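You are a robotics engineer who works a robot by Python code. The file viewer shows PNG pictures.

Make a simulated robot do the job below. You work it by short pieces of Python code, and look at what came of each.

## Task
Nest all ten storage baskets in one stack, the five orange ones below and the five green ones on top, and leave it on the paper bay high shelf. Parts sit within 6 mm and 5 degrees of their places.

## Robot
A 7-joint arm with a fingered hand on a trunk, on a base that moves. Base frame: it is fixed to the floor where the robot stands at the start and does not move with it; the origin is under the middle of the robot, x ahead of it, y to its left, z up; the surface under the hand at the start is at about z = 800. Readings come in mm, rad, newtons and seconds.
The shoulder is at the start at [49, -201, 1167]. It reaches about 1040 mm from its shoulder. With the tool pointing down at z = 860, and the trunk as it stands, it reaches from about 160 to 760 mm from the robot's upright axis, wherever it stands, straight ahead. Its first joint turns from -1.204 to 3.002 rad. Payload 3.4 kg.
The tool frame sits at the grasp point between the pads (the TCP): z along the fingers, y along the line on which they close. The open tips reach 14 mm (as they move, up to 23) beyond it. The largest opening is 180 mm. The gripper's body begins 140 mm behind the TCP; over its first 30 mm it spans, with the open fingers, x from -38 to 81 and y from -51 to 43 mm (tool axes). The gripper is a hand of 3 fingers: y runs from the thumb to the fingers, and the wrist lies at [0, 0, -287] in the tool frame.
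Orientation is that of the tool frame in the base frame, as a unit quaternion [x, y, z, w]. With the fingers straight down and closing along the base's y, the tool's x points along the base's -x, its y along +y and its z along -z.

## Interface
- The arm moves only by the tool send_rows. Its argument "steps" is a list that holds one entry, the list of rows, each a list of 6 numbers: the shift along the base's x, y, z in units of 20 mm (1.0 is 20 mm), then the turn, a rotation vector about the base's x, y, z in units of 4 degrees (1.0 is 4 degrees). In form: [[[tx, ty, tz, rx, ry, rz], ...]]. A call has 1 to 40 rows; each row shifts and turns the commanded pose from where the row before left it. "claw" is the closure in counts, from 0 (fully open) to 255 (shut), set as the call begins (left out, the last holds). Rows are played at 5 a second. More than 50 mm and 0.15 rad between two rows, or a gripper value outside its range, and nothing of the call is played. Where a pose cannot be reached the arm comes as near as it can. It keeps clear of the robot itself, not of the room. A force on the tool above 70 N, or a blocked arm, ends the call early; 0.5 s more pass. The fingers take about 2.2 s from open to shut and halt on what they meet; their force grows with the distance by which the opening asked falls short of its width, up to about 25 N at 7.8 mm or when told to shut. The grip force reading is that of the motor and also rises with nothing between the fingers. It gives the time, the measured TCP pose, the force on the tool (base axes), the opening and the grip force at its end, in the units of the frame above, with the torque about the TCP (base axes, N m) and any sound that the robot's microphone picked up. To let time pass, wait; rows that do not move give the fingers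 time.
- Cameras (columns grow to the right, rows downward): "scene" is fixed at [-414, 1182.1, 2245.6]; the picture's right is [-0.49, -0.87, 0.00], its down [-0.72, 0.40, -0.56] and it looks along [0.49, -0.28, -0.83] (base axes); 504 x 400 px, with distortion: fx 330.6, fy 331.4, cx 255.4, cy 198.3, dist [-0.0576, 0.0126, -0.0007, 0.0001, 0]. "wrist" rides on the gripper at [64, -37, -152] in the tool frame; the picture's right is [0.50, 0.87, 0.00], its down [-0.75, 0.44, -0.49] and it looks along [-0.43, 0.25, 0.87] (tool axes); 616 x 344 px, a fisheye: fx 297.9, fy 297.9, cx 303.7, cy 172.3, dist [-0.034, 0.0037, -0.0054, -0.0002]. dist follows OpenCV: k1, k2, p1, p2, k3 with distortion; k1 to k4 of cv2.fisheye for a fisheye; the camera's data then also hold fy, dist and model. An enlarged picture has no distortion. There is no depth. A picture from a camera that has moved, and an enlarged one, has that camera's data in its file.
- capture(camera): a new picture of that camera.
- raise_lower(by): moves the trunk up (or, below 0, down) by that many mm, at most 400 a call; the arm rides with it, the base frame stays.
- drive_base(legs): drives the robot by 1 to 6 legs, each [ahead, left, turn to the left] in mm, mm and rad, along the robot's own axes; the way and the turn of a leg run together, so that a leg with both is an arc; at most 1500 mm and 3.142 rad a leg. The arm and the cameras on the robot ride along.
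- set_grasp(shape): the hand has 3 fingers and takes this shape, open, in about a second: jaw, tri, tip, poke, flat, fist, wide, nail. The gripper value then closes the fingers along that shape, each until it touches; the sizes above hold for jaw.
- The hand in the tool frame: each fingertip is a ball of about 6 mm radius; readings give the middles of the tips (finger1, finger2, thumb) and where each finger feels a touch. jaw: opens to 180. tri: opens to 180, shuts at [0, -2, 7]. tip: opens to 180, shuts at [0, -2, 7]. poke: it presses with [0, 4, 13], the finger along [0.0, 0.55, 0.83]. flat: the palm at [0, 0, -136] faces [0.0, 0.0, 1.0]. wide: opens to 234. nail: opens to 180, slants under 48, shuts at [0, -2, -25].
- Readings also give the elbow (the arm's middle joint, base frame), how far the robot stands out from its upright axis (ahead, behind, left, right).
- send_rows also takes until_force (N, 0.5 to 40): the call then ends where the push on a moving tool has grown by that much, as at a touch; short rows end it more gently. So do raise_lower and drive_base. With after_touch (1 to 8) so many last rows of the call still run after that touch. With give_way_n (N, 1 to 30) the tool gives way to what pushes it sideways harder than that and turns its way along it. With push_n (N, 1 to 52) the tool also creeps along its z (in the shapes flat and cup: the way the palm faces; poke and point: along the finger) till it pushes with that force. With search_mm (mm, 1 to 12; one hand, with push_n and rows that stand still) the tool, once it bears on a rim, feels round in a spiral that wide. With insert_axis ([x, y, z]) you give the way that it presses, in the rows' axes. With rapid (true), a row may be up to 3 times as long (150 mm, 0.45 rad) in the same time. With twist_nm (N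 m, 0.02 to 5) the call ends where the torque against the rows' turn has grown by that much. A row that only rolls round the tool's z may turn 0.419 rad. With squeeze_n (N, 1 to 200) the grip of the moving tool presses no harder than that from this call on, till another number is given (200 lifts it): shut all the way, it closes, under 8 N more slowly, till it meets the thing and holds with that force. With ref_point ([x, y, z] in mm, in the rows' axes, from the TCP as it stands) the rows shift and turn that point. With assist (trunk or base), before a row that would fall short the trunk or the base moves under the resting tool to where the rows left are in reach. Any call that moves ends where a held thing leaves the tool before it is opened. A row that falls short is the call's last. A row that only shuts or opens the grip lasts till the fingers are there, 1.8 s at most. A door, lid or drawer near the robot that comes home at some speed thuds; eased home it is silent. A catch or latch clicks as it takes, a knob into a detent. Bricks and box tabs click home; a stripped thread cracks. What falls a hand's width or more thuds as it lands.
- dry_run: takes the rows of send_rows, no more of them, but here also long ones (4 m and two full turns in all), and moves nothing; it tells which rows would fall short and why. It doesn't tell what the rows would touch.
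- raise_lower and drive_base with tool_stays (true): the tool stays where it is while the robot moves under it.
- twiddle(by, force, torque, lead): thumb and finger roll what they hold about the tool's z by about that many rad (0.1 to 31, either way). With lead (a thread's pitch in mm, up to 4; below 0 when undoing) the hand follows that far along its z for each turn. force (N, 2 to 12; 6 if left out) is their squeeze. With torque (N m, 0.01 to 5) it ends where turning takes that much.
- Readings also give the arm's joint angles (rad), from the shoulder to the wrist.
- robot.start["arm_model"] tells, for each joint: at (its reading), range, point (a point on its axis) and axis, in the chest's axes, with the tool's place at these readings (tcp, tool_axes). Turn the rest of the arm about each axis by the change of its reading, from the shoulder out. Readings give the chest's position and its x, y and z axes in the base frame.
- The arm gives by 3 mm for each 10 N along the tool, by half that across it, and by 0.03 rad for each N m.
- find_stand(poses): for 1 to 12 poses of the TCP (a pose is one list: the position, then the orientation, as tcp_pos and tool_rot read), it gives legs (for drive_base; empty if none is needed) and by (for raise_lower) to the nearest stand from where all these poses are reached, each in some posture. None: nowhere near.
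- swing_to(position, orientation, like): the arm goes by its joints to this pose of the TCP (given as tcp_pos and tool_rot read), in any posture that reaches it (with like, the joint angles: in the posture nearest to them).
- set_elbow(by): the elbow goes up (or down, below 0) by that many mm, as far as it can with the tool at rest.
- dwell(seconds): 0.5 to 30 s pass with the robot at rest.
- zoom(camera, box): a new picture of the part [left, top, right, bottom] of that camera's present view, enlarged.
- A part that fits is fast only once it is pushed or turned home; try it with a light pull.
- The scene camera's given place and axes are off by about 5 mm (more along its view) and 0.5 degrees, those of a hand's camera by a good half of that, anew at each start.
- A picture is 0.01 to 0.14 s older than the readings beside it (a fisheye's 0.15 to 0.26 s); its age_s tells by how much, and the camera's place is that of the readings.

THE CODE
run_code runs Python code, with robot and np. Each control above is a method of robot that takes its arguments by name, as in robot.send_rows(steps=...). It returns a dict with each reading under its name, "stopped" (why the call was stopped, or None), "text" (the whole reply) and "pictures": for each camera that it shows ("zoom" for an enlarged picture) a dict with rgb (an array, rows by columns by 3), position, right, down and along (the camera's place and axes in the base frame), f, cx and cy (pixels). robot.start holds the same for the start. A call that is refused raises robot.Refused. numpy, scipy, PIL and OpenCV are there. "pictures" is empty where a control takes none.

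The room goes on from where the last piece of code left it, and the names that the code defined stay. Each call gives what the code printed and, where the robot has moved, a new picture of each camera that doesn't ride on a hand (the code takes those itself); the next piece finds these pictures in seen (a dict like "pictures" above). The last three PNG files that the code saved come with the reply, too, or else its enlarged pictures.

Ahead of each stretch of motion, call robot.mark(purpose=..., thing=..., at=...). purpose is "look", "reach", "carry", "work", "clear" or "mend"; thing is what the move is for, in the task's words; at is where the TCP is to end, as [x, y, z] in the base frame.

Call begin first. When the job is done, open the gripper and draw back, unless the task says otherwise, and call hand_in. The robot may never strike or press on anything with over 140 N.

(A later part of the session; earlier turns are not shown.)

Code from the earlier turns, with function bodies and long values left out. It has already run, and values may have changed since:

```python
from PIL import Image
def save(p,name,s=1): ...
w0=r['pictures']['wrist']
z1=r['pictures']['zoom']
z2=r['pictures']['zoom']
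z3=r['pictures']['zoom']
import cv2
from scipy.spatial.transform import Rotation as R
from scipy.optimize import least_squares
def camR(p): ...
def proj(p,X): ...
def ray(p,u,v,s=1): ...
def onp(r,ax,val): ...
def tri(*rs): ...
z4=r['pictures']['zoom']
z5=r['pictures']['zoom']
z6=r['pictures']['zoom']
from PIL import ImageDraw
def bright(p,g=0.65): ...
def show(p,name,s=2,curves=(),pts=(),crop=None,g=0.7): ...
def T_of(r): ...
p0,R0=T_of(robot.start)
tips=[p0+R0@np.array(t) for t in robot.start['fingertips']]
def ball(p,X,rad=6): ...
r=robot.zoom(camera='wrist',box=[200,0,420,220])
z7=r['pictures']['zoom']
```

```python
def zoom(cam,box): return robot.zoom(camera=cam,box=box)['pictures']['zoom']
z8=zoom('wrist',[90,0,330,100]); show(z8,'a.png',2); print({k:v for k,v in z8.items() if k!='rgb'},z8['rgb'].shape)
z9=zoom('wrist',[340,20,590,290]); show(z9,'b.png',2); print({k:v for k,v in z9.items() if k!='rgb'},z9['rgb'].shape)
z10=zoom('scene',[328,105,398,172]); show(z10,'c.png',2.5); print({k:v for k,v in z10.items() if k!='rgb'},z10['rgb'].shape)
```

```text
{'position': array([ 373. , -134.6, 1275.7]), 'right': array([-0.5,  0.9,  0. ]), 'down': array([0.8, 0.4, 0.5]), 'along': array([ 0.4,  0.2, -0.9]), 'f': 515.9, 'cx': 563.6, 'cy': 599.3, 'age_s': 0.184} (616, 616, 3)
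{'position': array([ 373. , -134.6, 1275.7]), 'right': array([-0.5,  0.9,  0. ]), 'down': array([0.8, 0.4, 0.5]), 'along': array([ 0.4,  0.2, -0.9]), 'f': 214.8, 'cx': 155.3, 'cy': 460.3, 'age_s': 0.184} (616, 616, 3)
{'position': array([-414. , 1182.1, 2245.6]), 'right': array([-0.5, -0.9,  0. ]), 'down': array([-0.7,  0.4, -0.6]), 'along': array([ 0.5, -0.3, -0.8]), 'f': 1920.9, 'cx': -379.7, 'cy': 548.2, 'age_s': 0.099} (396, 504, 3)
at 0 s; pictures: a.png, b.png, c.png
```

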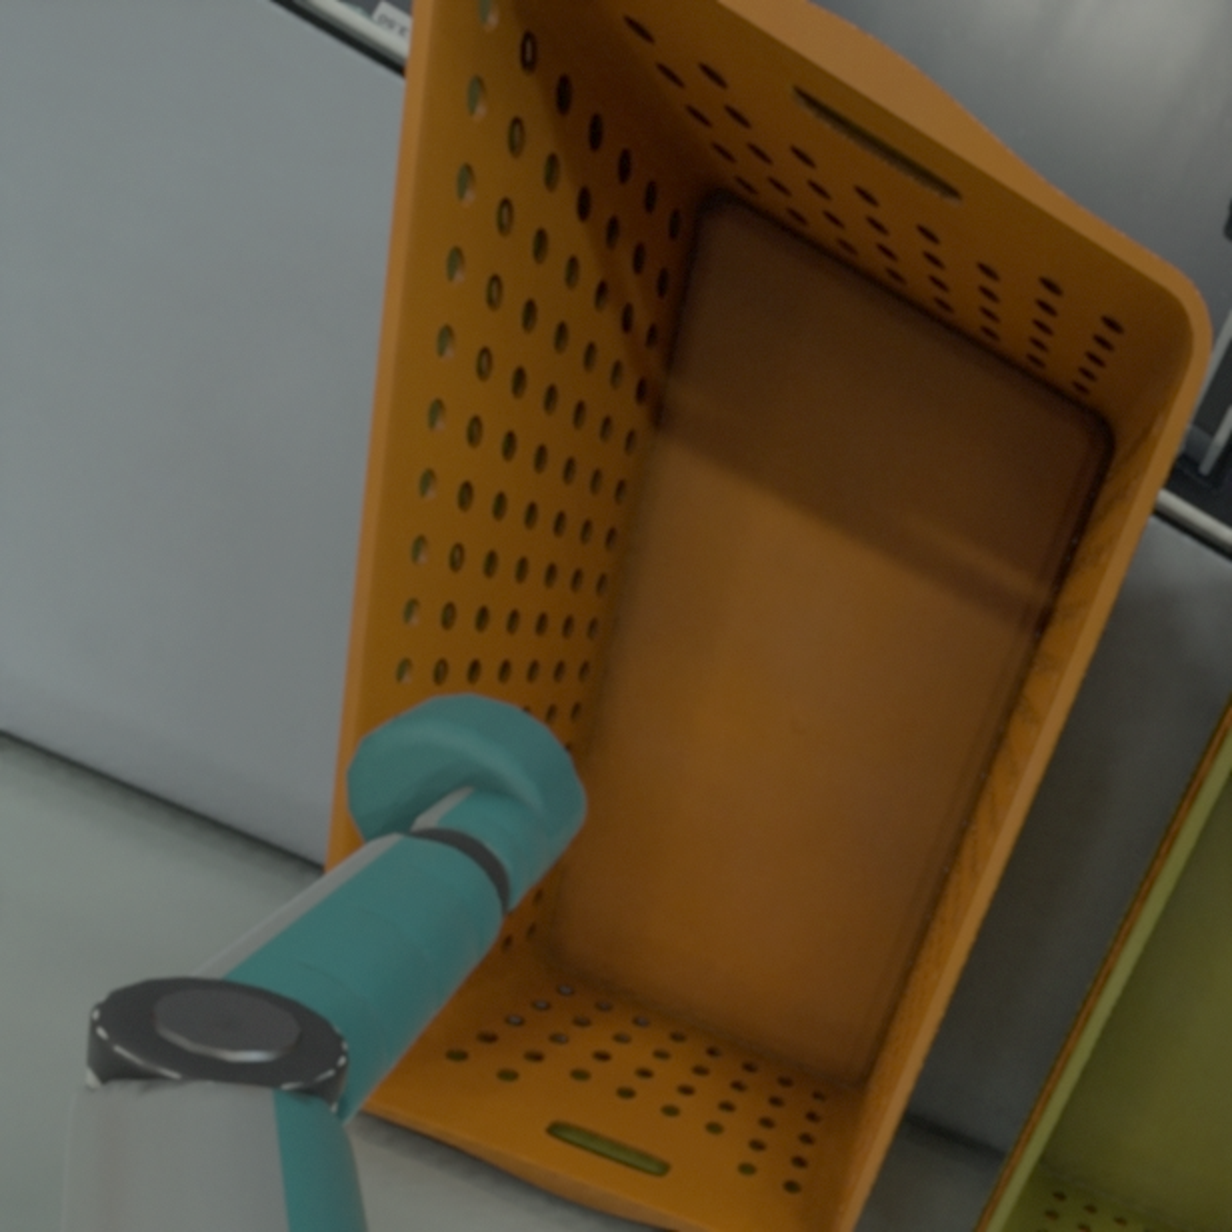

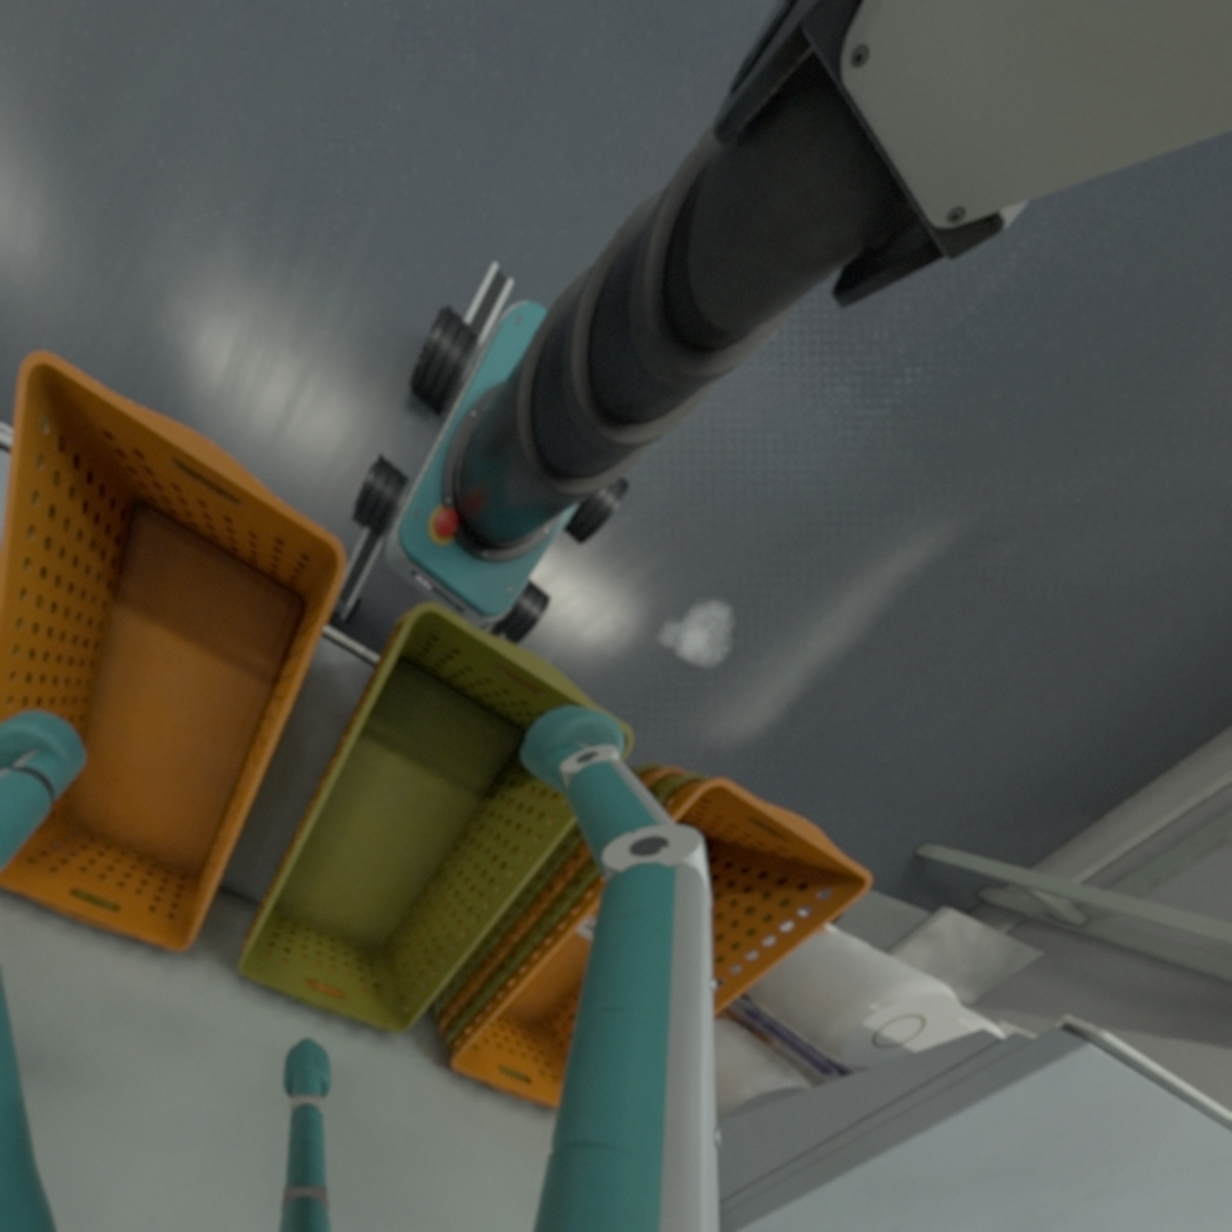

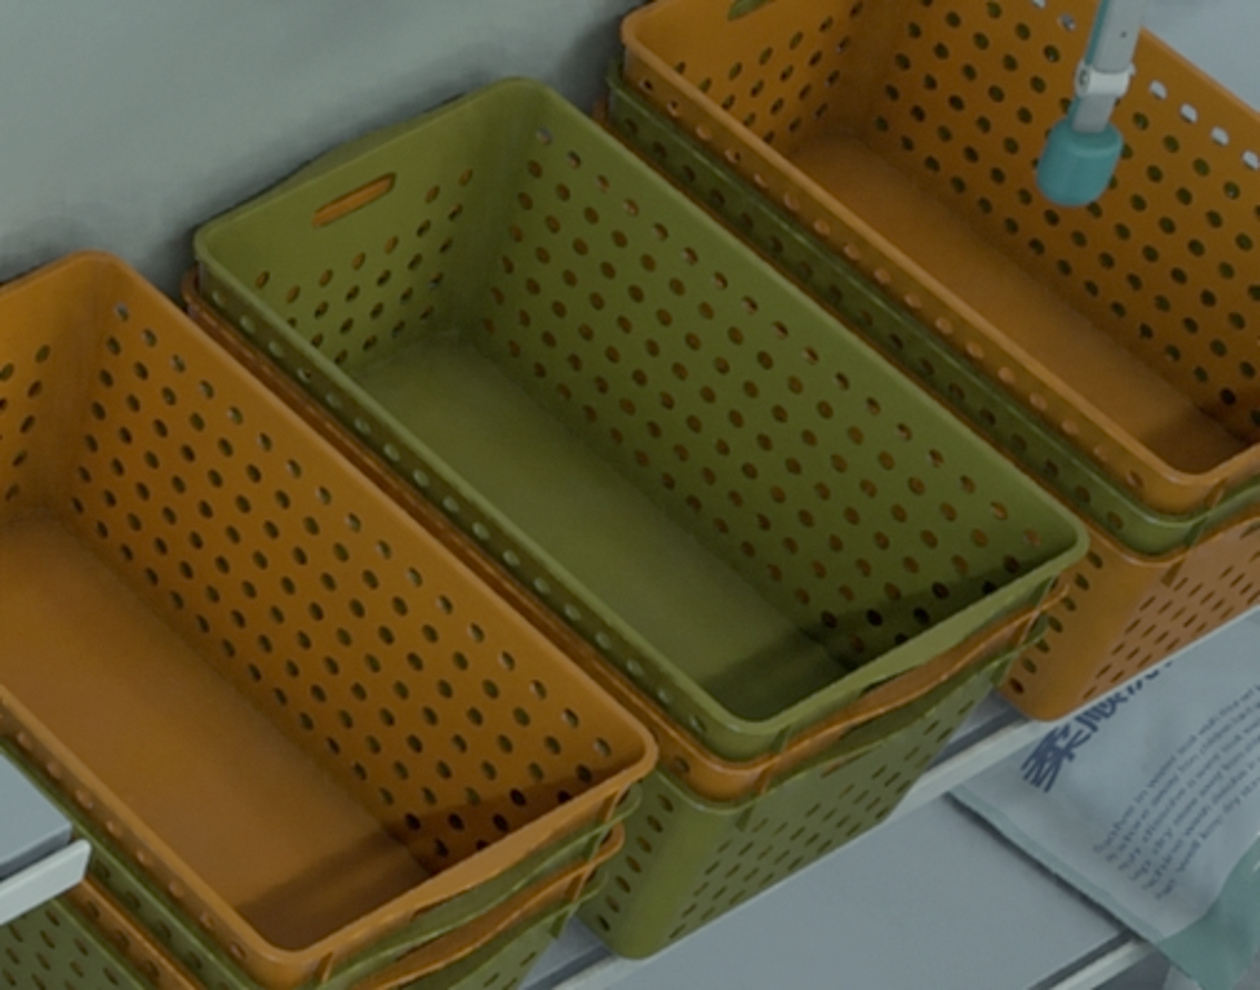

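```python
def Rz(a): return R.from_euler('z',a,degrees=True).as_matrix()
obs=[]  # (cam kind, pic, scale, pile, kind, arg, (u,v))
def add(k,p,s,pile,kind,arg,*uvs):
    for uv in uvs: obs.append((k,ray(p,uv[0],uv[1],s),pile,kind,arg))
for i,uv in {16:(552,145),13:(631,203),9:(738,283),5:(848,367),0:(992,474)}.items(): add('s',z2,2.5,'C','hr',i,uv)
for i,uv in {0:(488,8),1:(476,97),3:(455,264),6:(428,484),9:(404,671)}.items(): add('w',z8,2,'C','hr',i,uv)
add('s',z2,2.5,'C','slot',1,(392,198)); add('w',z8,2,'C','slot',1,(608,1149)); add('w',z8,2,'C','slot',-1,(877,144))
add('w',z7,2,'C','dim',0,(143,358)); add('w',z7,2,'B','dim',0,(816,690))
add('s',z10,2.5,'B','hr',16,(544,135)); add('s',z10,2.5,'B','hr',0,(1032,538)); add('s',z10,2.5,'B','slot',1,(355,200)); add('w',z7,2,'B','slot',1,(619,1198))
add('s',z1,2.5,'A','hr',16,(503,145)); add('s',z1,2.5,'A','hr',0,(936,535)); add('s',z1,2.5,'A','slot',1,(322,207)); add('w',z9,2,'A','slot',1,(515,1074)); add('w',z9,2,'A','slot',-1,(770,830))
for i,uv in {0:(824,894),2:(786,926),5:(735,969)}.items(): add('w',z9,2,'A','hl',i,uv)
add('w',z8,2,'C','ev',-1,(414,0),(385,330),(358,600),(330,850)); add('w',z8,2,'C','ev',1,(1205,390),(1070,690),(860,1225)); add('w',z8,2,'C','eu',-1,(1150,250)); add('w',z8,2,'C','eu',1,(370,1115))
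add('s',z2,2.5,'C','ev',-1,(560,108),(1030,458)); add('s',z2,2.5,'C','eu',1,(280,211),(510,99))
add('w',z7,2,'B','ev',-1,(890,10),(640,520),(352,1110)); add('w',z7,2,'B','ev',1,(1232,915),(970,1232)); add('w',z7,2,'B','eu',1,(380,1172)); add('w',z7,2,'B','eu',-1,(1000,14))
add('s',z10,2.5,'B','ev',-1,(545,92),(1078,522)); add('s',z10,2.5,'B','eu',1,(215,220),(490,85))
add('s',z1,2.5,'A','ev',-1,(510,100),(975,518)); add('s',z1,2.5,'A','eu',1,(180,230),(455,97))
names='L W pitch Wh zh Ls zs Hin zC dz xA yA aA xB yB aB xC yC aC'.split()
x0=[315,178,16.5,82,20,150,25,100,950,23,440,232,4,455,15,4,470,-205,4]+[0]*12
def corr(r,c):
    o,d=r; return o+c[:3],R.from_rotvec(np.radians(c[3:])).apply(d)
def res(x):
    P=dict(zip(names,x)); cs={'s':x[-12:-6],'w':x[-6:]}; out=[]
    for k,r,pile,kind,arg in obs:
        o,d=corr(r,cs[k]); c=np.array([P['x'+pile],P['y'+pile],P['zC']+(P['dz'] if pile=='A' else 0)]); M=Rz(P['a'+pile])
        o=(o-c)@M; d=d@M
        if kind in('ev','eu'):
            X=onp((o,d),2,0); out.append((X[1]-arg*P['W']/2) if kind=='ev' else (X[0]-arg*P['L']/2)); out[-1]*=0.6
        else:
            X={'hr':lambda:[(arg-8)*P['pitch'],-P['Wh'],-P['zh']],'hl':lambda:[(arg-8)*P['pitch'],P['Wh'],-P['zh']],'slot':lambda:[arg*P['Ls'],0,-P['zs']],'dim':lambda:[0,0,-P['Hin']]}[kind]()
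            out+=list(np.cross(np.array(X)-o,d))
    out+=list(cs['s']/[4,4,5,.35,.35,.35]*.7)+list(cs['w']/[2,2,2,.25,.25,.25]*.7)
    return np.array(out)
f=least_squares(res,x0,loss='soft_l1'); P=dict(zip(names,f.x)); print({k:round(v,1) for k,v in P.items()}); 
np.set_printoptions(precision=2,suppress=True); print(f.x[-12:]); print(np.abs(f.fun).max(),f.fun.std())
cov=np.linalg.inv(f.jac.T@f.jac)*.5; print(dict(zip(names,np.sqrt(np.diag(cov)).round(1))))
CS=f.x[-12:-6].copy(); CW=f.x[-6:].copy()
def fixs(p,c=None):
    c=CS if c is None else c
    q=dict(p); Q=R.from_rotvec(np.radians(c[3:])); q['position']=p['position']+c[:3]
    for k in('right','down','along'): q[k]=Q.apply(p[k])
    return q
def rim(c,a,L=None,W=None,rad=14,M=None):
    L=L or P['L'];W=W or P['W'];pts=[]
    for sx,sy,a0 in((1,1,0),(-1,1,90),(-1,-1,180),(1,-1,270)):
        for t in np.radians(np.linspace(a0,a0+90,6)): pts.append([sx*(L/2-rad)+rad*np.cos(t),sy*(W/2-rad)+rad*np.sin(t),0])
    pts.append(pts[0]); pts=np.array(pts); o=[]
    for a_,b_ in zip(pts[:-1],pts[1:]): o+=list(np.linspace(a_,b_,max(2,int(np.linalg.norm(b_-a_)/10))))
    return np.array(o)@(Rz(a) if M is None else M).T+c
cv=[rim([P['x'+k],P['y'+k],P['zC']+P['dz']*j],P['a'+k]) for k,js in(('A',(1,0,-1,-2)),('B',(0,-1,-2)),('C',(0,-1,-2))) for j in js]
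show(fixs(z1),'a.png',2.5,cv); show(fixs(z9,CW),'b.png',2,cv)
```

```text
{'L': np.float64(311.9), 'W': np.float64(182.1), 'pitch': np.float64(16.4), 'Wh': np.float64(83.9), 'zh': np.float64(13.1), 'Ls': np.float64(148.2), 'zs': np.float64(18.4), 'Hin': np.float64(114.0), 'zC': np.float64(956.7), 'dz': np.float64(21.4), 'xA': np.float64(435.5), 'yA': np.float64(228.1), 'aA': np.float64(3.8), 'xB': np.float64(450.8), 'yB': np.float64(3.2), 'aB': np.float64(3.8), 'xC': np.float64(465.9), 'yC': np.float64(-222.5), 'aC': np.float64(3.8)}
[-1.62 -1.53  0.37 -0.19  0.02 -0.09  0.39  0.37 -0.06  0.28  0.01 -0.2 ]
2.234117752540601 0.43907283698424376
{'L': np.float64(1.7), 'W': np.float64(1.2), 'pitch': np.float64(0.1), 'Wh': np.float64(0.7), 'zh': np.float64(1.0), 'Ls': np.float64(0.6), 'zs': np.float64(0.9), 'Hin': np.float64(2.1), 'zC': np.float64(2.5), 'dz': np.float64(1.0), 'xA': np.float64(2.5), 'yA': np.float64(2.4), 'aA': np.float64(0.3), 'xB': np.float64(2.4), 'yB': np.float64(2.3), 'aB': np.float64(0.3), 'xC': np.float64(2.4), 'yC': np.float64(2.5), 'aC': np.float64(0.2)}
at 0 s; pictures: a.png, b.png
```

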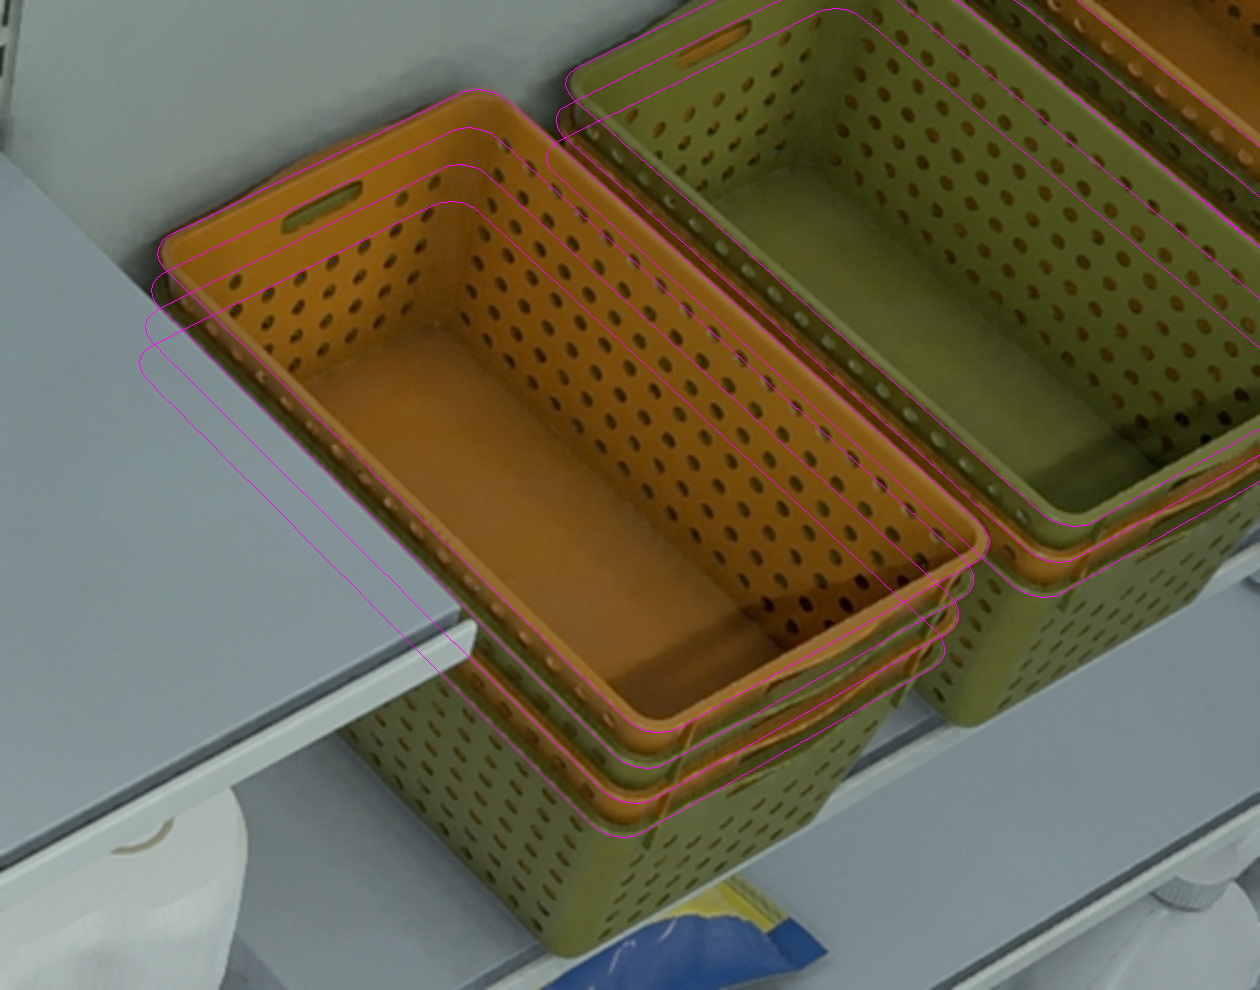

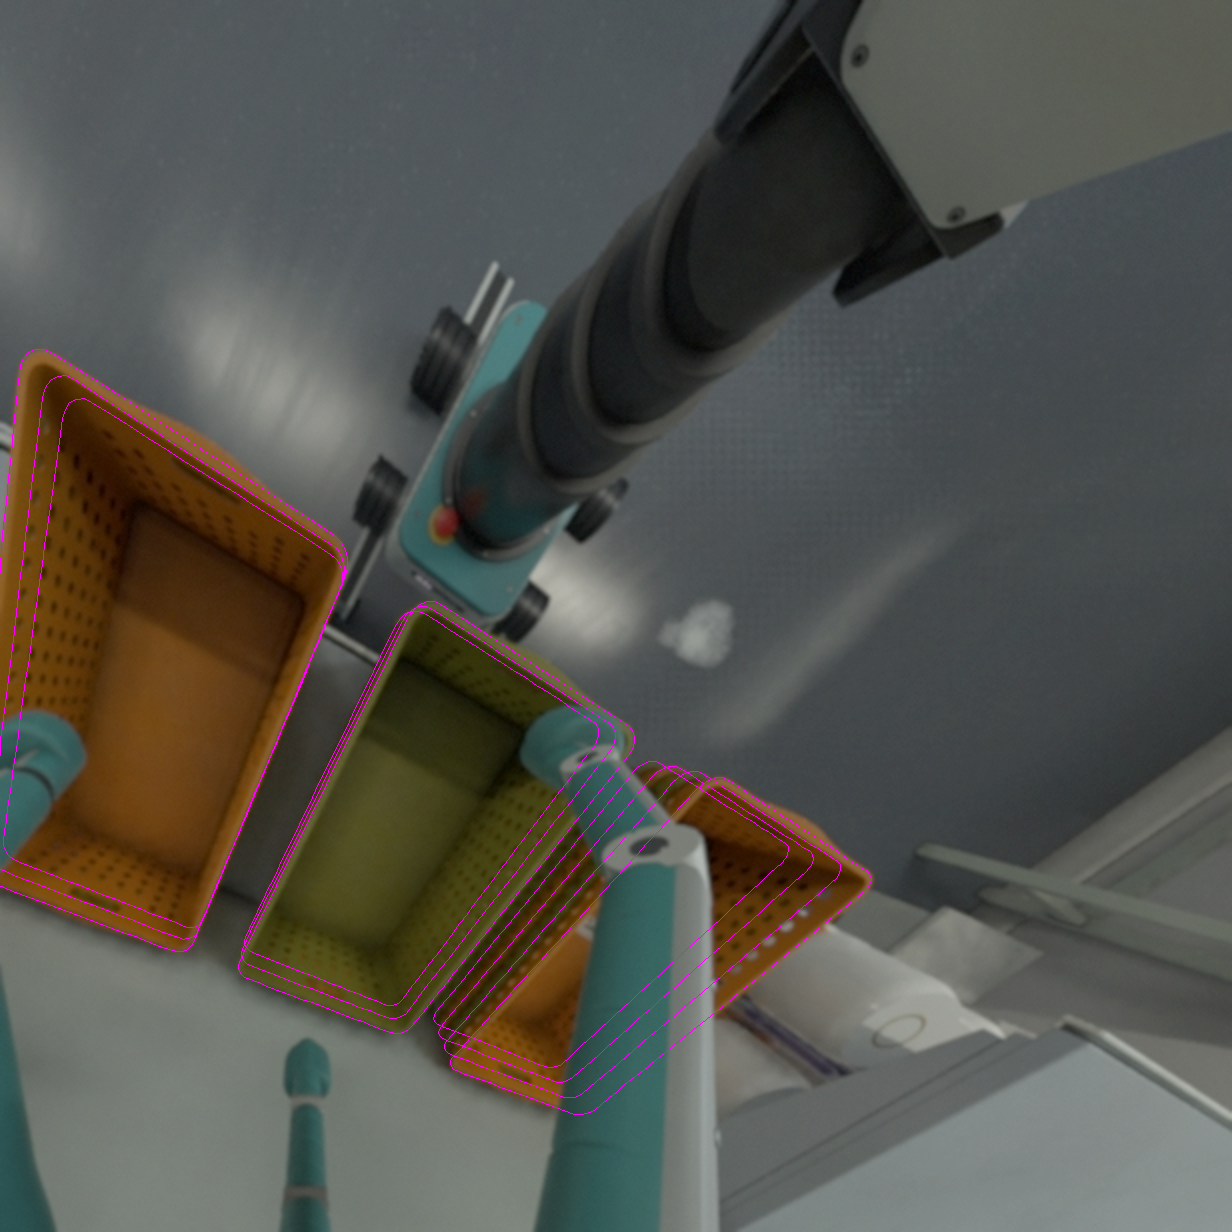

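```python
MS=Rz(3.8)
def toS(X): return np.array(X)@MS   # shelf frame
def toB(X): return np.array(X)@MS.T
cC=np.array([P['xC'],P['yC'],P['zC']])
def loc(X,c): return (X-c)@MS
for k in 'ABC': print(k,toS([P['x'+k],P['y'+k],0]))
rs=lambda p,u,v,s: corr(ray(p,u,v,s),CS); rw=lambda p,u,v,s: corr(ray(p,u,v,s),CW)
for uv in((1113,435),(1000,750),(868,1070),(703,205),(660,430),(560,920),(900,300),(700,1020)): print('floor',loc(onp(rw(z8,*uv,2),2,P['zC']-113),cC))
print('hi corner',toS(tri(rs(z1,458,611,2.5),rw(z9,1066,1031,2))[0]),tri(rs(z1,458,611,2.5),rw(z9,1066,1031,2))[1])
print('hi rail corner',toS(tri(rs(z1,476,622,2.5),rw(z9,1066,1016,2))[0]))
print('hi back corner',toS(tri(rs(z3,843,283,2.5),rw(z5,893,834,2))[0]),tri(rs(z3,843,283,2.5),rw(z5,893,834,2))[1])
for uv in((0,735),(320,862),(920,1120)): print('low back',toS(onp(rw(z8,*uv,2),2,800)))
for uv in((280,5),(400,75),(1155,515)): print('low front',toS(onp(rw(z8,*uv,2),2,800)))
for uv in((843,283),(505,450),(1055,505),(525,800),(10,680),(440,862),(520,815)): print('hi',uv,toS(onp(rs(z3,*uv,2.5),2,1075)))
print('low corner',toS(onp(rs(z3,1015,715,2.5),2,800)))
z11=zoom('scene',[270,190,430,320]); show(z11,'a.png',2.5)
z12=zoom('scene',[280,135,345,195]); show(z12,'b.png',2.5)
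```

```text
A [449.63 198.74   0.  ]
B [450.02 -26.65   0.  ]
C [ 450.16 -252.88    0.  ]
floor [-132.87   68.69 -113.  ]
floor [ -25.02   71.98 -113.  ]
floor [ 123.4    69.48 -113.  ]
floor [-129.2   -70.76 -113.  ]
floor [ -67.04  -69.33 -113.  ]
floor [ 115.35  -67.52 -113.  ]
floor [-134.54   -8.09 -113.  ]
floor [ 133.01   -4.16 -113.  ]
hi corner [ 329.53  373.65 1070.45] [1.9, 1.9]
hi rail corner [ 323.    368.82 1066.56]
hi back corner [ 604.8   380.78 1083.37] [0.5, 0.5]
low back [ 609.58 -562.77  800.  ]
low back [ 606.29 -437.62  800.  ]
low back [ 609.27 -153.32  800.  ]
low front [ 328.94 -473.5   800.  ]
low front [ 328.85 -437.21  800.  ]
low front [ 328.   -161.46  800.  ]
hi (843, 283) [ 612.25  374.55 1075.  ]
hi (505, 450) [ 606.25  703.   1075.  ]
hi (1055, 505) [ 331.75  382.84 1075.  ]
hi (525, 800) [ 324.9   857.03 1075.  ]
hi (10, 680) [ 610.53 1110.79 1075.  ]
hi (440, 862) [ 314.    930.33 1075.  ]
hi (520, 815) [ 316.46  866.18 1075.  ]
low corner [322.76 373.14 800.  ]
at 0 s; pictures: a.png, b.png
```

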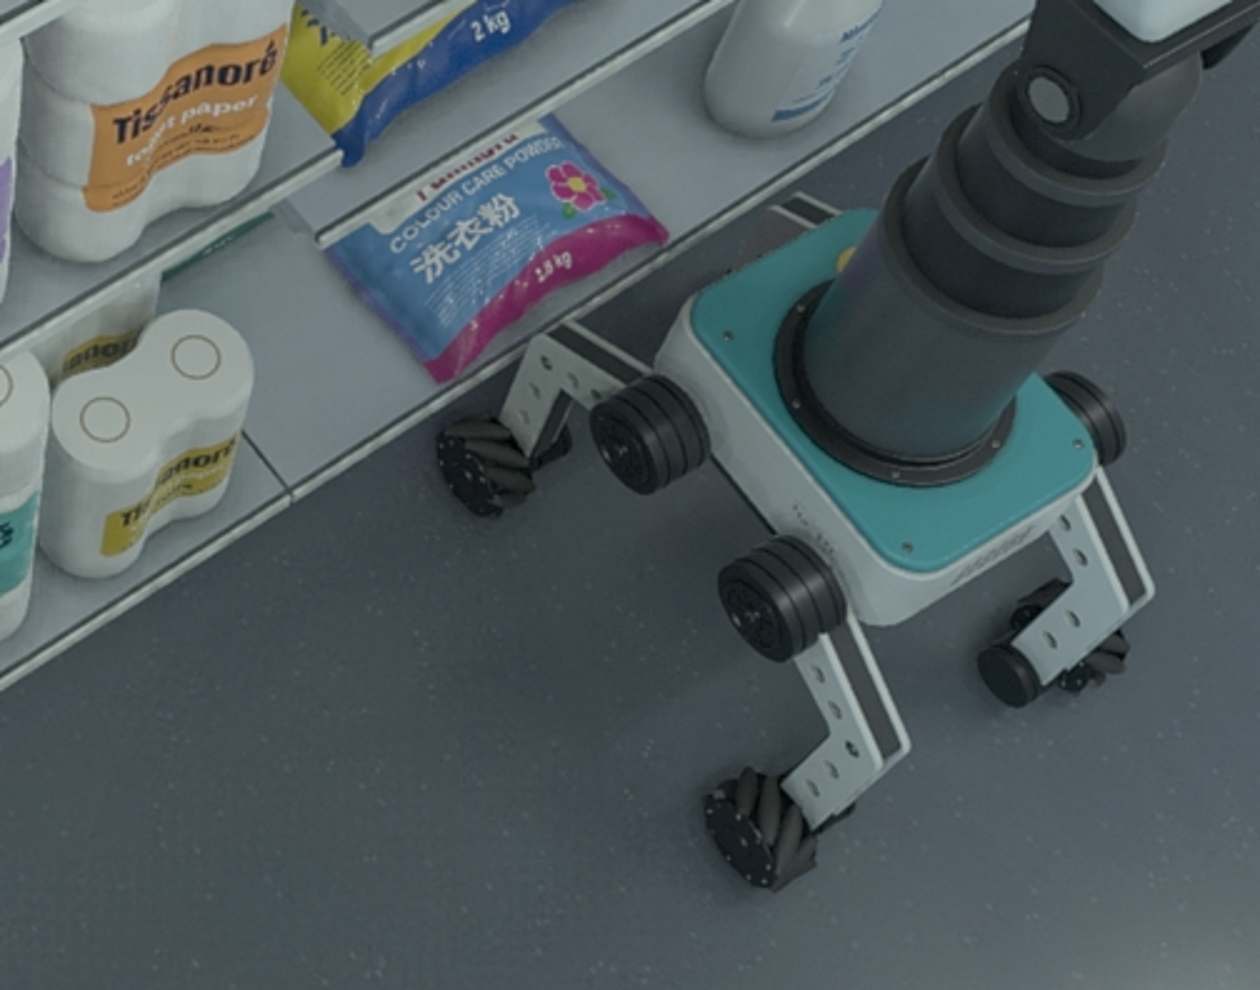

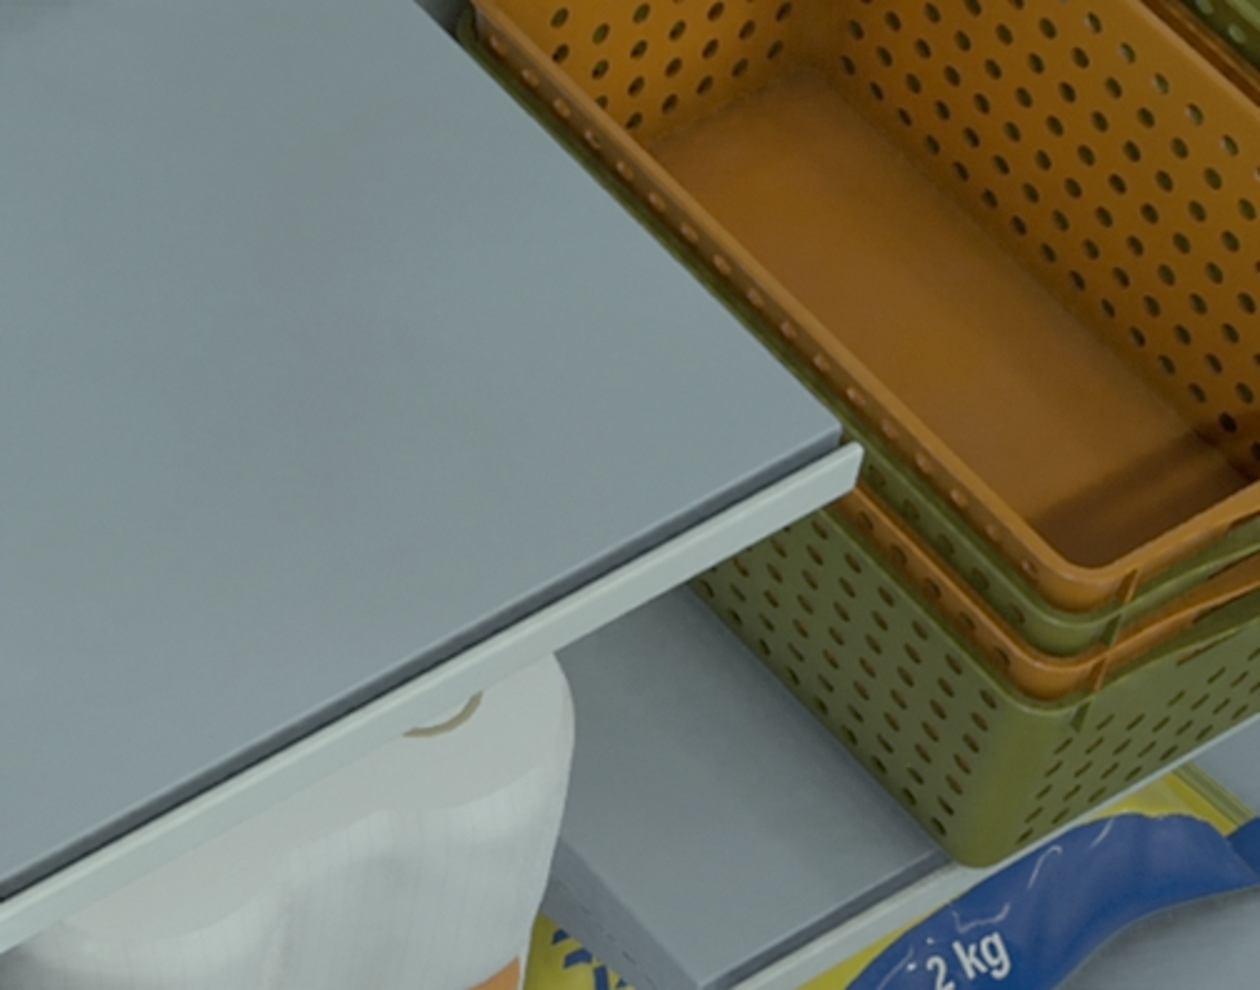

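```python
AM=robot.start['arm_model']
qa=np.array(AM['at']); qr=np.array(AM['range']); PT=np.array(AM['point']); AX=np.array(AM['axis']); AX/=np.linalg.norm(AX,axis=1)[:,None]
TC=np.array(AM['tcp']); TA=np.array(AM['tool_axes']).T
def fk(q,chest,CM,full=False):
    M=np.eye(3);t=np.zeros(3);ps=[]
    for i in range(7):
        ps.append(chest+CM@(M@PT[i]+t))
        Q=R.from_rotvec(AX[i]*(q[i]-qa[i])).as_matrix(); t=M@(PT[i]-Q@PT[i])+t; M=M@Q
    o=(chest+CM@(M@TC+t),CM@M@TA)
    return o+(ps,) if full else o
ch0=np.array(robot.start['chest position']); CM0=np.array(robot.start['chest axes']).T
print(fk(qa,ch0,CM0))
Rdown=np.diag([-1.,1,-1])
def ori(yaw): return Rz(3.8+yaw)@Rdown
def pose(xs,ys,z,yaw): return [float(a) for a in list(toB([xs,ys,z]))+list(R.from_matrix(ori(yaw)).as_quat())]
for nm,ps in dict(
  noE=[pose(450,-253,850,0),pose(450,-253,1050,0),pose(450,199,850,0),pose(460,550,1125,90),pose(460,550,1430,90)],
  withE=[pose(450,-470,850,0),pose(450,-253,1050,0),pose(450,199,850,0),pose(460,550,1125,90),pose(460,550,1430,90)],
  low=[pose(450,-253,850,0),pose(450,199,850,0),pose(460,550,1125,90),pose(460,550,1300,90)],
  top=[pose(460,550,1430,90)],top2=[pose(460,550,1400,90)]).items():
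    try: print(nm,robot.find_stand(poses=ps)['text'])
    except Exception as e: print(nm,e)
```

```text
(array([ 432.11,  -94.33, 1125.88]), array([[-1., -0.,  0.],
       [-0.,  1., -0.],
       [-0., -0., -1.]]))
noE legs: [[-75.0, 300.0, 0.0], [0.0, 0.0, 1.047]]
by: 200.0
withE legs: [[0.0, 0.0, 1.571]]
by: 200.0
low legs: [[-75.0, 300.0, 0.0], [0.0, 0.0, 0.524]]
by: 200.0
top legs: [[-75.0, 525.0, 0.0], [0.0, 0.0, 0.262]]
by: 200.0
top2 legs: [[-75.0, 600.0, 0.0]]
by: 200.0
at 0 s; pictures: scene
```

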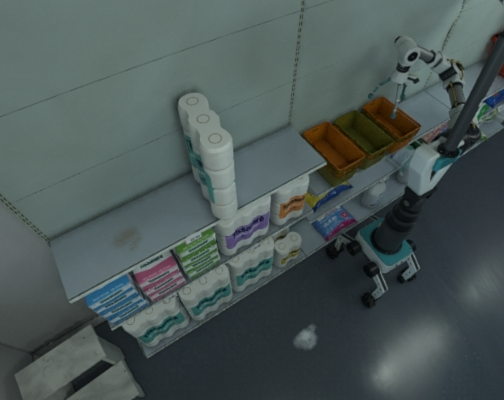

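```python
import time
def rodr(a,t):
    K=np.array([[0,-a[2],a[1]],[a[2],0,-a[0]],[-a[1],a[0],0]]); return np.eye(3)+np.sin(t)*K+(1-np.cos(t))*K@K
def fkJ(q):
    M=np.eye(3);t=np.zeros(3);ps=[];ax=[]
    for i in range(7):
        ps.append(M@PT[i]+t); ax.append(M@AX[i])
        Q=rodr(AX[i],q[i]-qa[i]); t=M@(PT[i]-Q@PT[i])+t; M=M@Q
    p=M@TC+t; ps=np.array(ps); ax=np.array(ax)
    return p,M@TA,np.vstack([np.cross(ax,p-ps).T/300,ax.T]),ps
def ik(p,M,chest,CM,q,n=40):
    p=CM.T@(p-chest); M=CM.T@M; q=q.copy()
    for it in range(n):
        pp,MM,J,ps=fkJ(q); E=M@MM.T
        e=np.r_[(p-pp)/300,cv2.Rodrigues(E)[0].ravel()]
        lo=q-qr[:,0];hi=qr[:,1]-q
        g=np.exp(-lo/0.2)-np.exp(-hi/0.2)
        w=np.where(((lo<1e-3)|(hi<1e-3)),0.2,1.)
        Jw=J*w; Ji=w[:,None]*(Jw.T@np.linalg.inv(Jw@Jw.T+1e-3*np.eye(6)))
        dq=Ji@e+(np.eye(7)-Ji@J)@g*(0.3 if it<n-6 else 0)
        q=np.clip(q+dq*min(1,0.4/max(1e-9,np.abs(dq).max())),qr[:,0],qr[:,1])
    m=np.minimum(q-qr[:,0],qr[:,1]-q)
    return q,np.linalg.norm(e[:3])*300+np.linalg.norm(e[3:])*300,m,ps
def stand(xs,ys,h,up,pitch=0):
    CM=Rz(3.8+h)@R.from_euler('y',pitch,degrees=True).as_matrix(); return toB([xs,ys,0])+Rz(3.8+h)@np.array([30*pitch/5.7,-5,1168+up]),CM
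tg=dict(E=(450,-470,850,0),C=(450,-253,850,0),Chi=(430,-253,1050,0),A=(450,199,850,0),Ahi=(430,199,1150,20),Dlo=(460,550,1120,90),Dmid=(460,550,1300,90),Dtop=(460,550,1410,90))
t0=time.time()
for st in [(0,0,0),(0,300,0),(-40,350,0),(-40,300,20),(-40,200,30),(-40,250,45),(-60,300,60),(-40,150,45),(-40,100,60)]:
    ch,CM=stand(*st,265); o=[]
    for k,(xs,ys,z,yw) in tg.items():
        q,e,m,ps=ik(toB([xs,ys,z]),ori(yw+20),ch,CM,qa)
        o.append(f"{k}:{'X%d'%e if e>3 else '%.2f/j%d'%(m.min(),m.argmin()+1)}")
    print(st,' '.join(o))
print(time.time()-t0)
```

```text
(0, 0, 0) E:0.99/j6 C:0.83/j6 Chi:0.56/j6 A:0.28/j2 Ahi:0.36/j2 Dlo:X540 Dmid:X507 Dtop:X441
(0, 300, 0) E:X40 C:1.03/j6 Chi:0.66/j6 A:0.74/j6 Ahi:0.51/j6 Dlo:0.21/j2 Dmid:0.20/j2 Dtop:0.15/j2
(-40, 350, 0) E:X139 C:0.73/j4 Chi:0.64/j6 A:0.77/j6 Ahi:0.49/j6 Dlo:0.32/j2 Dmid:0.31/j2 Dtop:0.25/j2
(-40, 300, 20) E:X84 C:0.72/j3 Chi:0.69/j2 A:0.71/j7 Ahi:0.44/j6 Dlo:0.52/j6 Dmid:0.42/j6 Dtop:0.32/j6
(-40, 200, 30) E:0.29/j3 C:0.66/j3 Chi:0.48/j2 A:0.51/j7 Ahi:0.45/j6 Dlo:0.51/j6 Dmid:0.38/j6 Dtop:0.26/j6
(-40, 250, 45) E:0.14/j4 C:0.18/j3 Chi:0.19/j2 A:0.40/j7 Ahi:0.29/j4 Dlo:0.51/j6 Dmid:0.40/j6 Dtop:0.31/j6
(-60, 300, 60) E:X85 C:0.04/j2 Chi:X247 A:0.41/j7 Ahi:0.23/j4 Dlo:0.48/j6 Dmid:0.29/j6 Dtop:0.20/j6
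(-40, 150, 45) E:0.20/j2 C:0.36/j3 Chi:0.21/j2 A:0.33/j7 Ahi:0.41/j4 Dlo:0.50/j6 Dmid:0.37/j6 Dtop:0.26/j6
(-40, 100, 60) E:0.00/j2 C:0.08/j3 Chi:0.10/j2 A:0.16/j7 Ahi:0.34/j4 Dlo:0.50/j6 Dmid:0.36/j6 Dtop:0.24/j6
1.7626628875732422
at 0 s; pictures: none, as the robot has not moved
```

```python
def rS(r): return toS(r[0]),toS(r[1])
for uv in((290,495),(318,238),(340,158),(370,48)): print('edge',onp(rS(rs(z11,*uv,2.5)),1,374))
for uv in((480,470),(755,835)): print('wheel',onp(rs(z11,*uv,2.5),2,50))
print('knee',onp(rs(z11,548,335,2.5),1,150),onp(rs(z11,880,765,2.5),1,150))
tg=dict(E=(445,-465,850,0),Ehi=(430,-465,1050,0),C=(450,-253,850,0),Chi=(430,-253,1050,0),B=(450,-27,850,0),A=(450,199,850,0),Ahi=(430,199,1150,10),Dlo=(460,550,1120,90),Dtop=(460,550,1410,90))
for st in [(-40,200,20),(-40,230,20),(-40,200,30),(-60,200,25),(-70,180,30),(-30,250,12)]:
    ch,CM=stand(*st,265); o=[]
    for k,(xs,ys,z,yw) in tg.items():
        q,e,m,ps=ik(toB([xs,ys,z]),ori(yw),ch,CM,qa)
        o.append(f"{k}:{'X%d'%e if e>3 else '%.2f/j%d'%(m.min(),m.argmin()+1)}")
    print(st,' '.join(o))
def rows_to(pa,Ma,wps):
    rows=[];p=np.array(pa,float);M=Ma
    for pb,Mb in wps:
        rows.append([float(a) for a in list((pb-p)/20)+list(np.degrees(R.from_matrix(Mb@M.T).as_rotvec())/4)]);p=pb;M=Mb
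    return rows
wps=[(toB(a),ori(0)) for a in([450,-27,1050],[450,-27,900],[440,-27,1050],[440,-465,1050],[445,-465,860],[445,-465,1000])]
print(robot.dry_run(steps=[rows_to(p0,R0,wps)])['text'])
```

```text
edge [274.07 374.   116.35]
edge [322.85 374.   521.78]
edge [322.97 374.   643.15]
edge [323.33 374.   791.14]
wheel [200.87 191.04  50.  ]
wheel [-204.28  191.09   50.  ]
knee [220.11 150.   257.8 ] [-228.65  150.    242.81]
(-40, 200, 20) E:0.64/j3 Ehi:0.72/j2 C:0.84/j3 Chi:0.73/j2 B:0.59/j7 A:0.31/j7 Ahi:0.25/j7 Dlo:0.33/j2 Dtop:0.17/j2
(-40, 230, 20) E:0.63/j4 Ehi:0.72/j3 C:0.80/j3 Chi:0.71/j2 B:0.65/j7 A:0.32/j7 Ahi:0.29/j7 Dlo:0.42/j2 Dtop:0.25/j6
(-40, 200, 30) E:0.29/j3 Ehi:0.46/j2 C:0.65/j3 Chi:0.48/j2 B:0.51/j7 A:0.23/j7 Ahi:0.19/j7 Dlo:0.50/j6 Dtop:0.26/j6
(-60, 200, 25) E:0.63/j3 Ehi:0.64/j2 C:0.76/j3 Chi:0.65/j2 B:0.60/j7 A:0.30/j7 Ahi:0.27/j7 Dlo:0.44/j2 Dtop:0.20/j6
(-70, 180, 30) E:0.61/j3 Ehi:0.53/j2 C:0.70/j3 Chi:0.57/j2 B:0.54/j7 A:0.27/j7 Ahi:0.24/j7 Dlo:0.49/j6 Dtop:0.18/j6
(-30, 250, 12) E:0.40/j4 Ehi:0.72/j6 C:0.93/j3 Chi:0.73/j6 B:0.74/j7 A:0.38/j7 Ahi:0.35/j7 Dlo:0.31/j2 Dtop:0.19/j2
every row is in reach
fingertips at the last pose, as now bent (base frame): [[387.0, -392.0, 993.0], [553.0, -381.0, 993.0], [480.0, -530.0, 993.0]]
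at 0 s; pictures: scene
```

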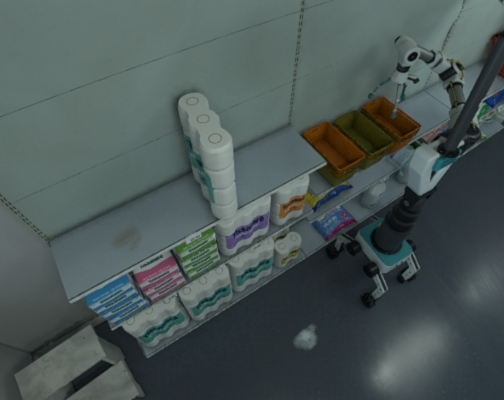

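```python
from scipy.spatial.transform import Slerp
last=robot.start
def brief(r):
    keys=['t','stopped','force','wrist_torque','finger_gap','grasp_force','fingertips','joint angles','elbow']
    p,M=T_of(r); e=R.from_matrix(M@ori(0).T).as_rotvec(degrees=True)
    print('S',toS(p).round(1),'rot',e.round(1),{k:r.get(k) for k in keys if r.get(k) is not None})
    known=('t:','tcp_pos','tool_rot','force:','wrist_torque','finger_gap','grasp_force','shape','fingertips:','joint angles','elbow','trunk travel','robot x','stands out','chest')
    for l in r['text'].split('\n'):
        if not l.startswith(known): print('   |',l)
def plan(wps,vmax=42,amax=14,start=None,wmax=7.5):
    """wps: (xs,ys,z,yaw[,blend[,vlimit of the leg to it]]) in the shelf frame -> list of (p,yaw) at 5 Hz, corners rounded"""
    if start is None:
        p,M=T_of(last); start=np.r_[toS(p),np.degrees(np.arctan2(*(M@ori(0).T)[[1,0],0]))]
    K=vmax/wmax
    Q=[np.array(start,float)*[1,1,1,K]]+[np.array(w[:4],float)*[1,1,1,K] for w in wps]
    bl=[0]+[(w[4] if len(w)>4 else 0) for w in wps]; vl=[(w[5] if len(w)>5 else vmax) for w in wps]
    nrm=lambda d:np.maximum(np.linalg.norm(d[...,:3],axis=-1),np.abs(d[...,3]))
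    pts=[Q[0]];V=[vl[0]];cur=Q[0]
    for i in range(1,len(Q)):
        d=Q[i]-Q[i-1];l=nrm(d)
        if i<len(Q)-1 and bl[i]>0:
            d2=Q[i+1]-Q[i];l2=nrm(d2);a=Q[i]-d/l*min(bl[i],nrm(Q[i]-cur));b=Q[i]+d2/l2*min(bl[i],l2*(0.5 if bl[i+1]>0 else 0.9))
        else:a=b=Q[i]
        n=int(nrm(a-cur))
        if n>0: pts+=list(np.linspace(cur,a,n+1)[1:]);V+=[vl[i-1]]*n
        if nrm(b-a)>0:
            n=int(nrm(b-a))+3;t=np.linspace(0,1,n+1)[1:,None];pts+=list((1-t)**2*a+2*t*(1-t)*Q[i]+t*t*b);V+=list(np.linspace(vl[i-1],vl[i],n))
        cur=b
    pts=np.array(pts);pts[-1]=Q[-1];V=np.array(V,float);ds=np.maximum(nrm(np.diff(pts,axis=0)),1e-6)
    V[0]=V[-1]=2
    for i in range(1,len(V)):V[i]=min(V[i],np.sqrt(V[i-1]**2+2*amax*ds[i-1]))
    for i in range(len(V)-2,-1,-1):V[i]=min(V[i],np.sqrt(V[i+1]**2+2*amax*ds[i]))
    T=np.r_[0,np.cumsum(ds/((V[1:]+V[:-1])/2))];n=max(1,int(np.ceil(T[-1])));tt=np.linspace(0,T[-1],n+1)[1:]
    return np.array([np.interp(tt,T,pts[:,k]) for k in range(4)]).T/[1,1,1,K]
def mkrows(path):
    p,M=T_of(last); E=M@ori(0).T; y0=np.degrees(np.arctan2(E[1,0],E[0,0])); err=R.from_matrix(ori(y0).T@M).as_rotvec()
    n=len(path); return rows_to(p,M,[(toB(a[:3]),ori(a[3])@R.from_rotvec(err*max(0,1-(i+1)/min(n,4))).as_matrix()) for i,a in enumerate(path)])
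def go(wps,claw=None,quiet=False,vmax=42,amax=14,**kw):
    global last
    rows=mkrows(plan(wps,vmax,amax)); assert len(rows)<=40,len(rows)
    if claw is not None: kw['claw']=claw
    last=robot.send_rows(steps=[rows],**kw)
    if not quiet: brief(last)
    return last
def grip(c,n=1,**kw):
    global last
    last=robot.send_rows(steps=[[[0]*6]*n],claw=c,**kw); brief(last); return last
def mark(purpose,thing,S): robot.mark(purpose=purpose,thing=thing,at=[round(float(a),1) for a in toB(S[:3])])
XS=450;YA,YB,YC,YE=198.7,-26.7,-252.9,-465;OFF=22
RIM=lambda n:913.9+21.4*(n-1)
DEP=73
tgt=(XS,YB+OFF,RIM(3)-DEP,0)
w=[(XS,YB+OFF,1030,0,50),tgt+(0,30)]
print(plan(w).round(0))
mark('reach','green basket on the middle pile',tgt)
go(w,claw=85)
w1=zoom('wrist',[0,0,616,344]); show(w1,'a.png',2)
w1b=robot.capture(camera='wrist')['pictures']['wrist']; show(w1b,'b.png',2)
```

```text
[[ 430. -119. 1119.   -4.]
 [ 433. -102. 1106.   -3.]
 [ 437.  -75. 1085.   -2.]
 [ 443.  -44. 1060.   -1.]
 [ 448.  -18. 1032.   -0.]
 [ 450.   -7. 1001.   -0.]
 [ 450.   -5.  971.    0.]
 [ 450.   -5.  943.    0.]
 [ 450.   -5.  914.    0.]
 [ 450.   -5.  892.    0.]
 [ 450.   -5.  884.    0.]]
S [448.2  -5.7 884.4] rot [-0.1 -0.1 -0.1] {'t': 3.4, 'force': [-0.4, 0.7, -0.1], 'wrist_torque': [0.02, -0.02, 0.0], 'finger_gap': 119.5, 'grasp_force': 0.1, 'fingertips': [[56.8, 33.5, 7.7], [-57.3, 32.7, 6.7], [-0.2, -67.3, 7.0]], 'joint angles': [1.838, 0.405, -1.759, 1.812, -1.45, 1.421, 2.889], 'elbow': [405.9, -322.3, 1225.3]}
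   | joints allow a turn about the tool's z of: [0.175, -5.76]
at 3 s; pictures: scene, a.png, b.png
```

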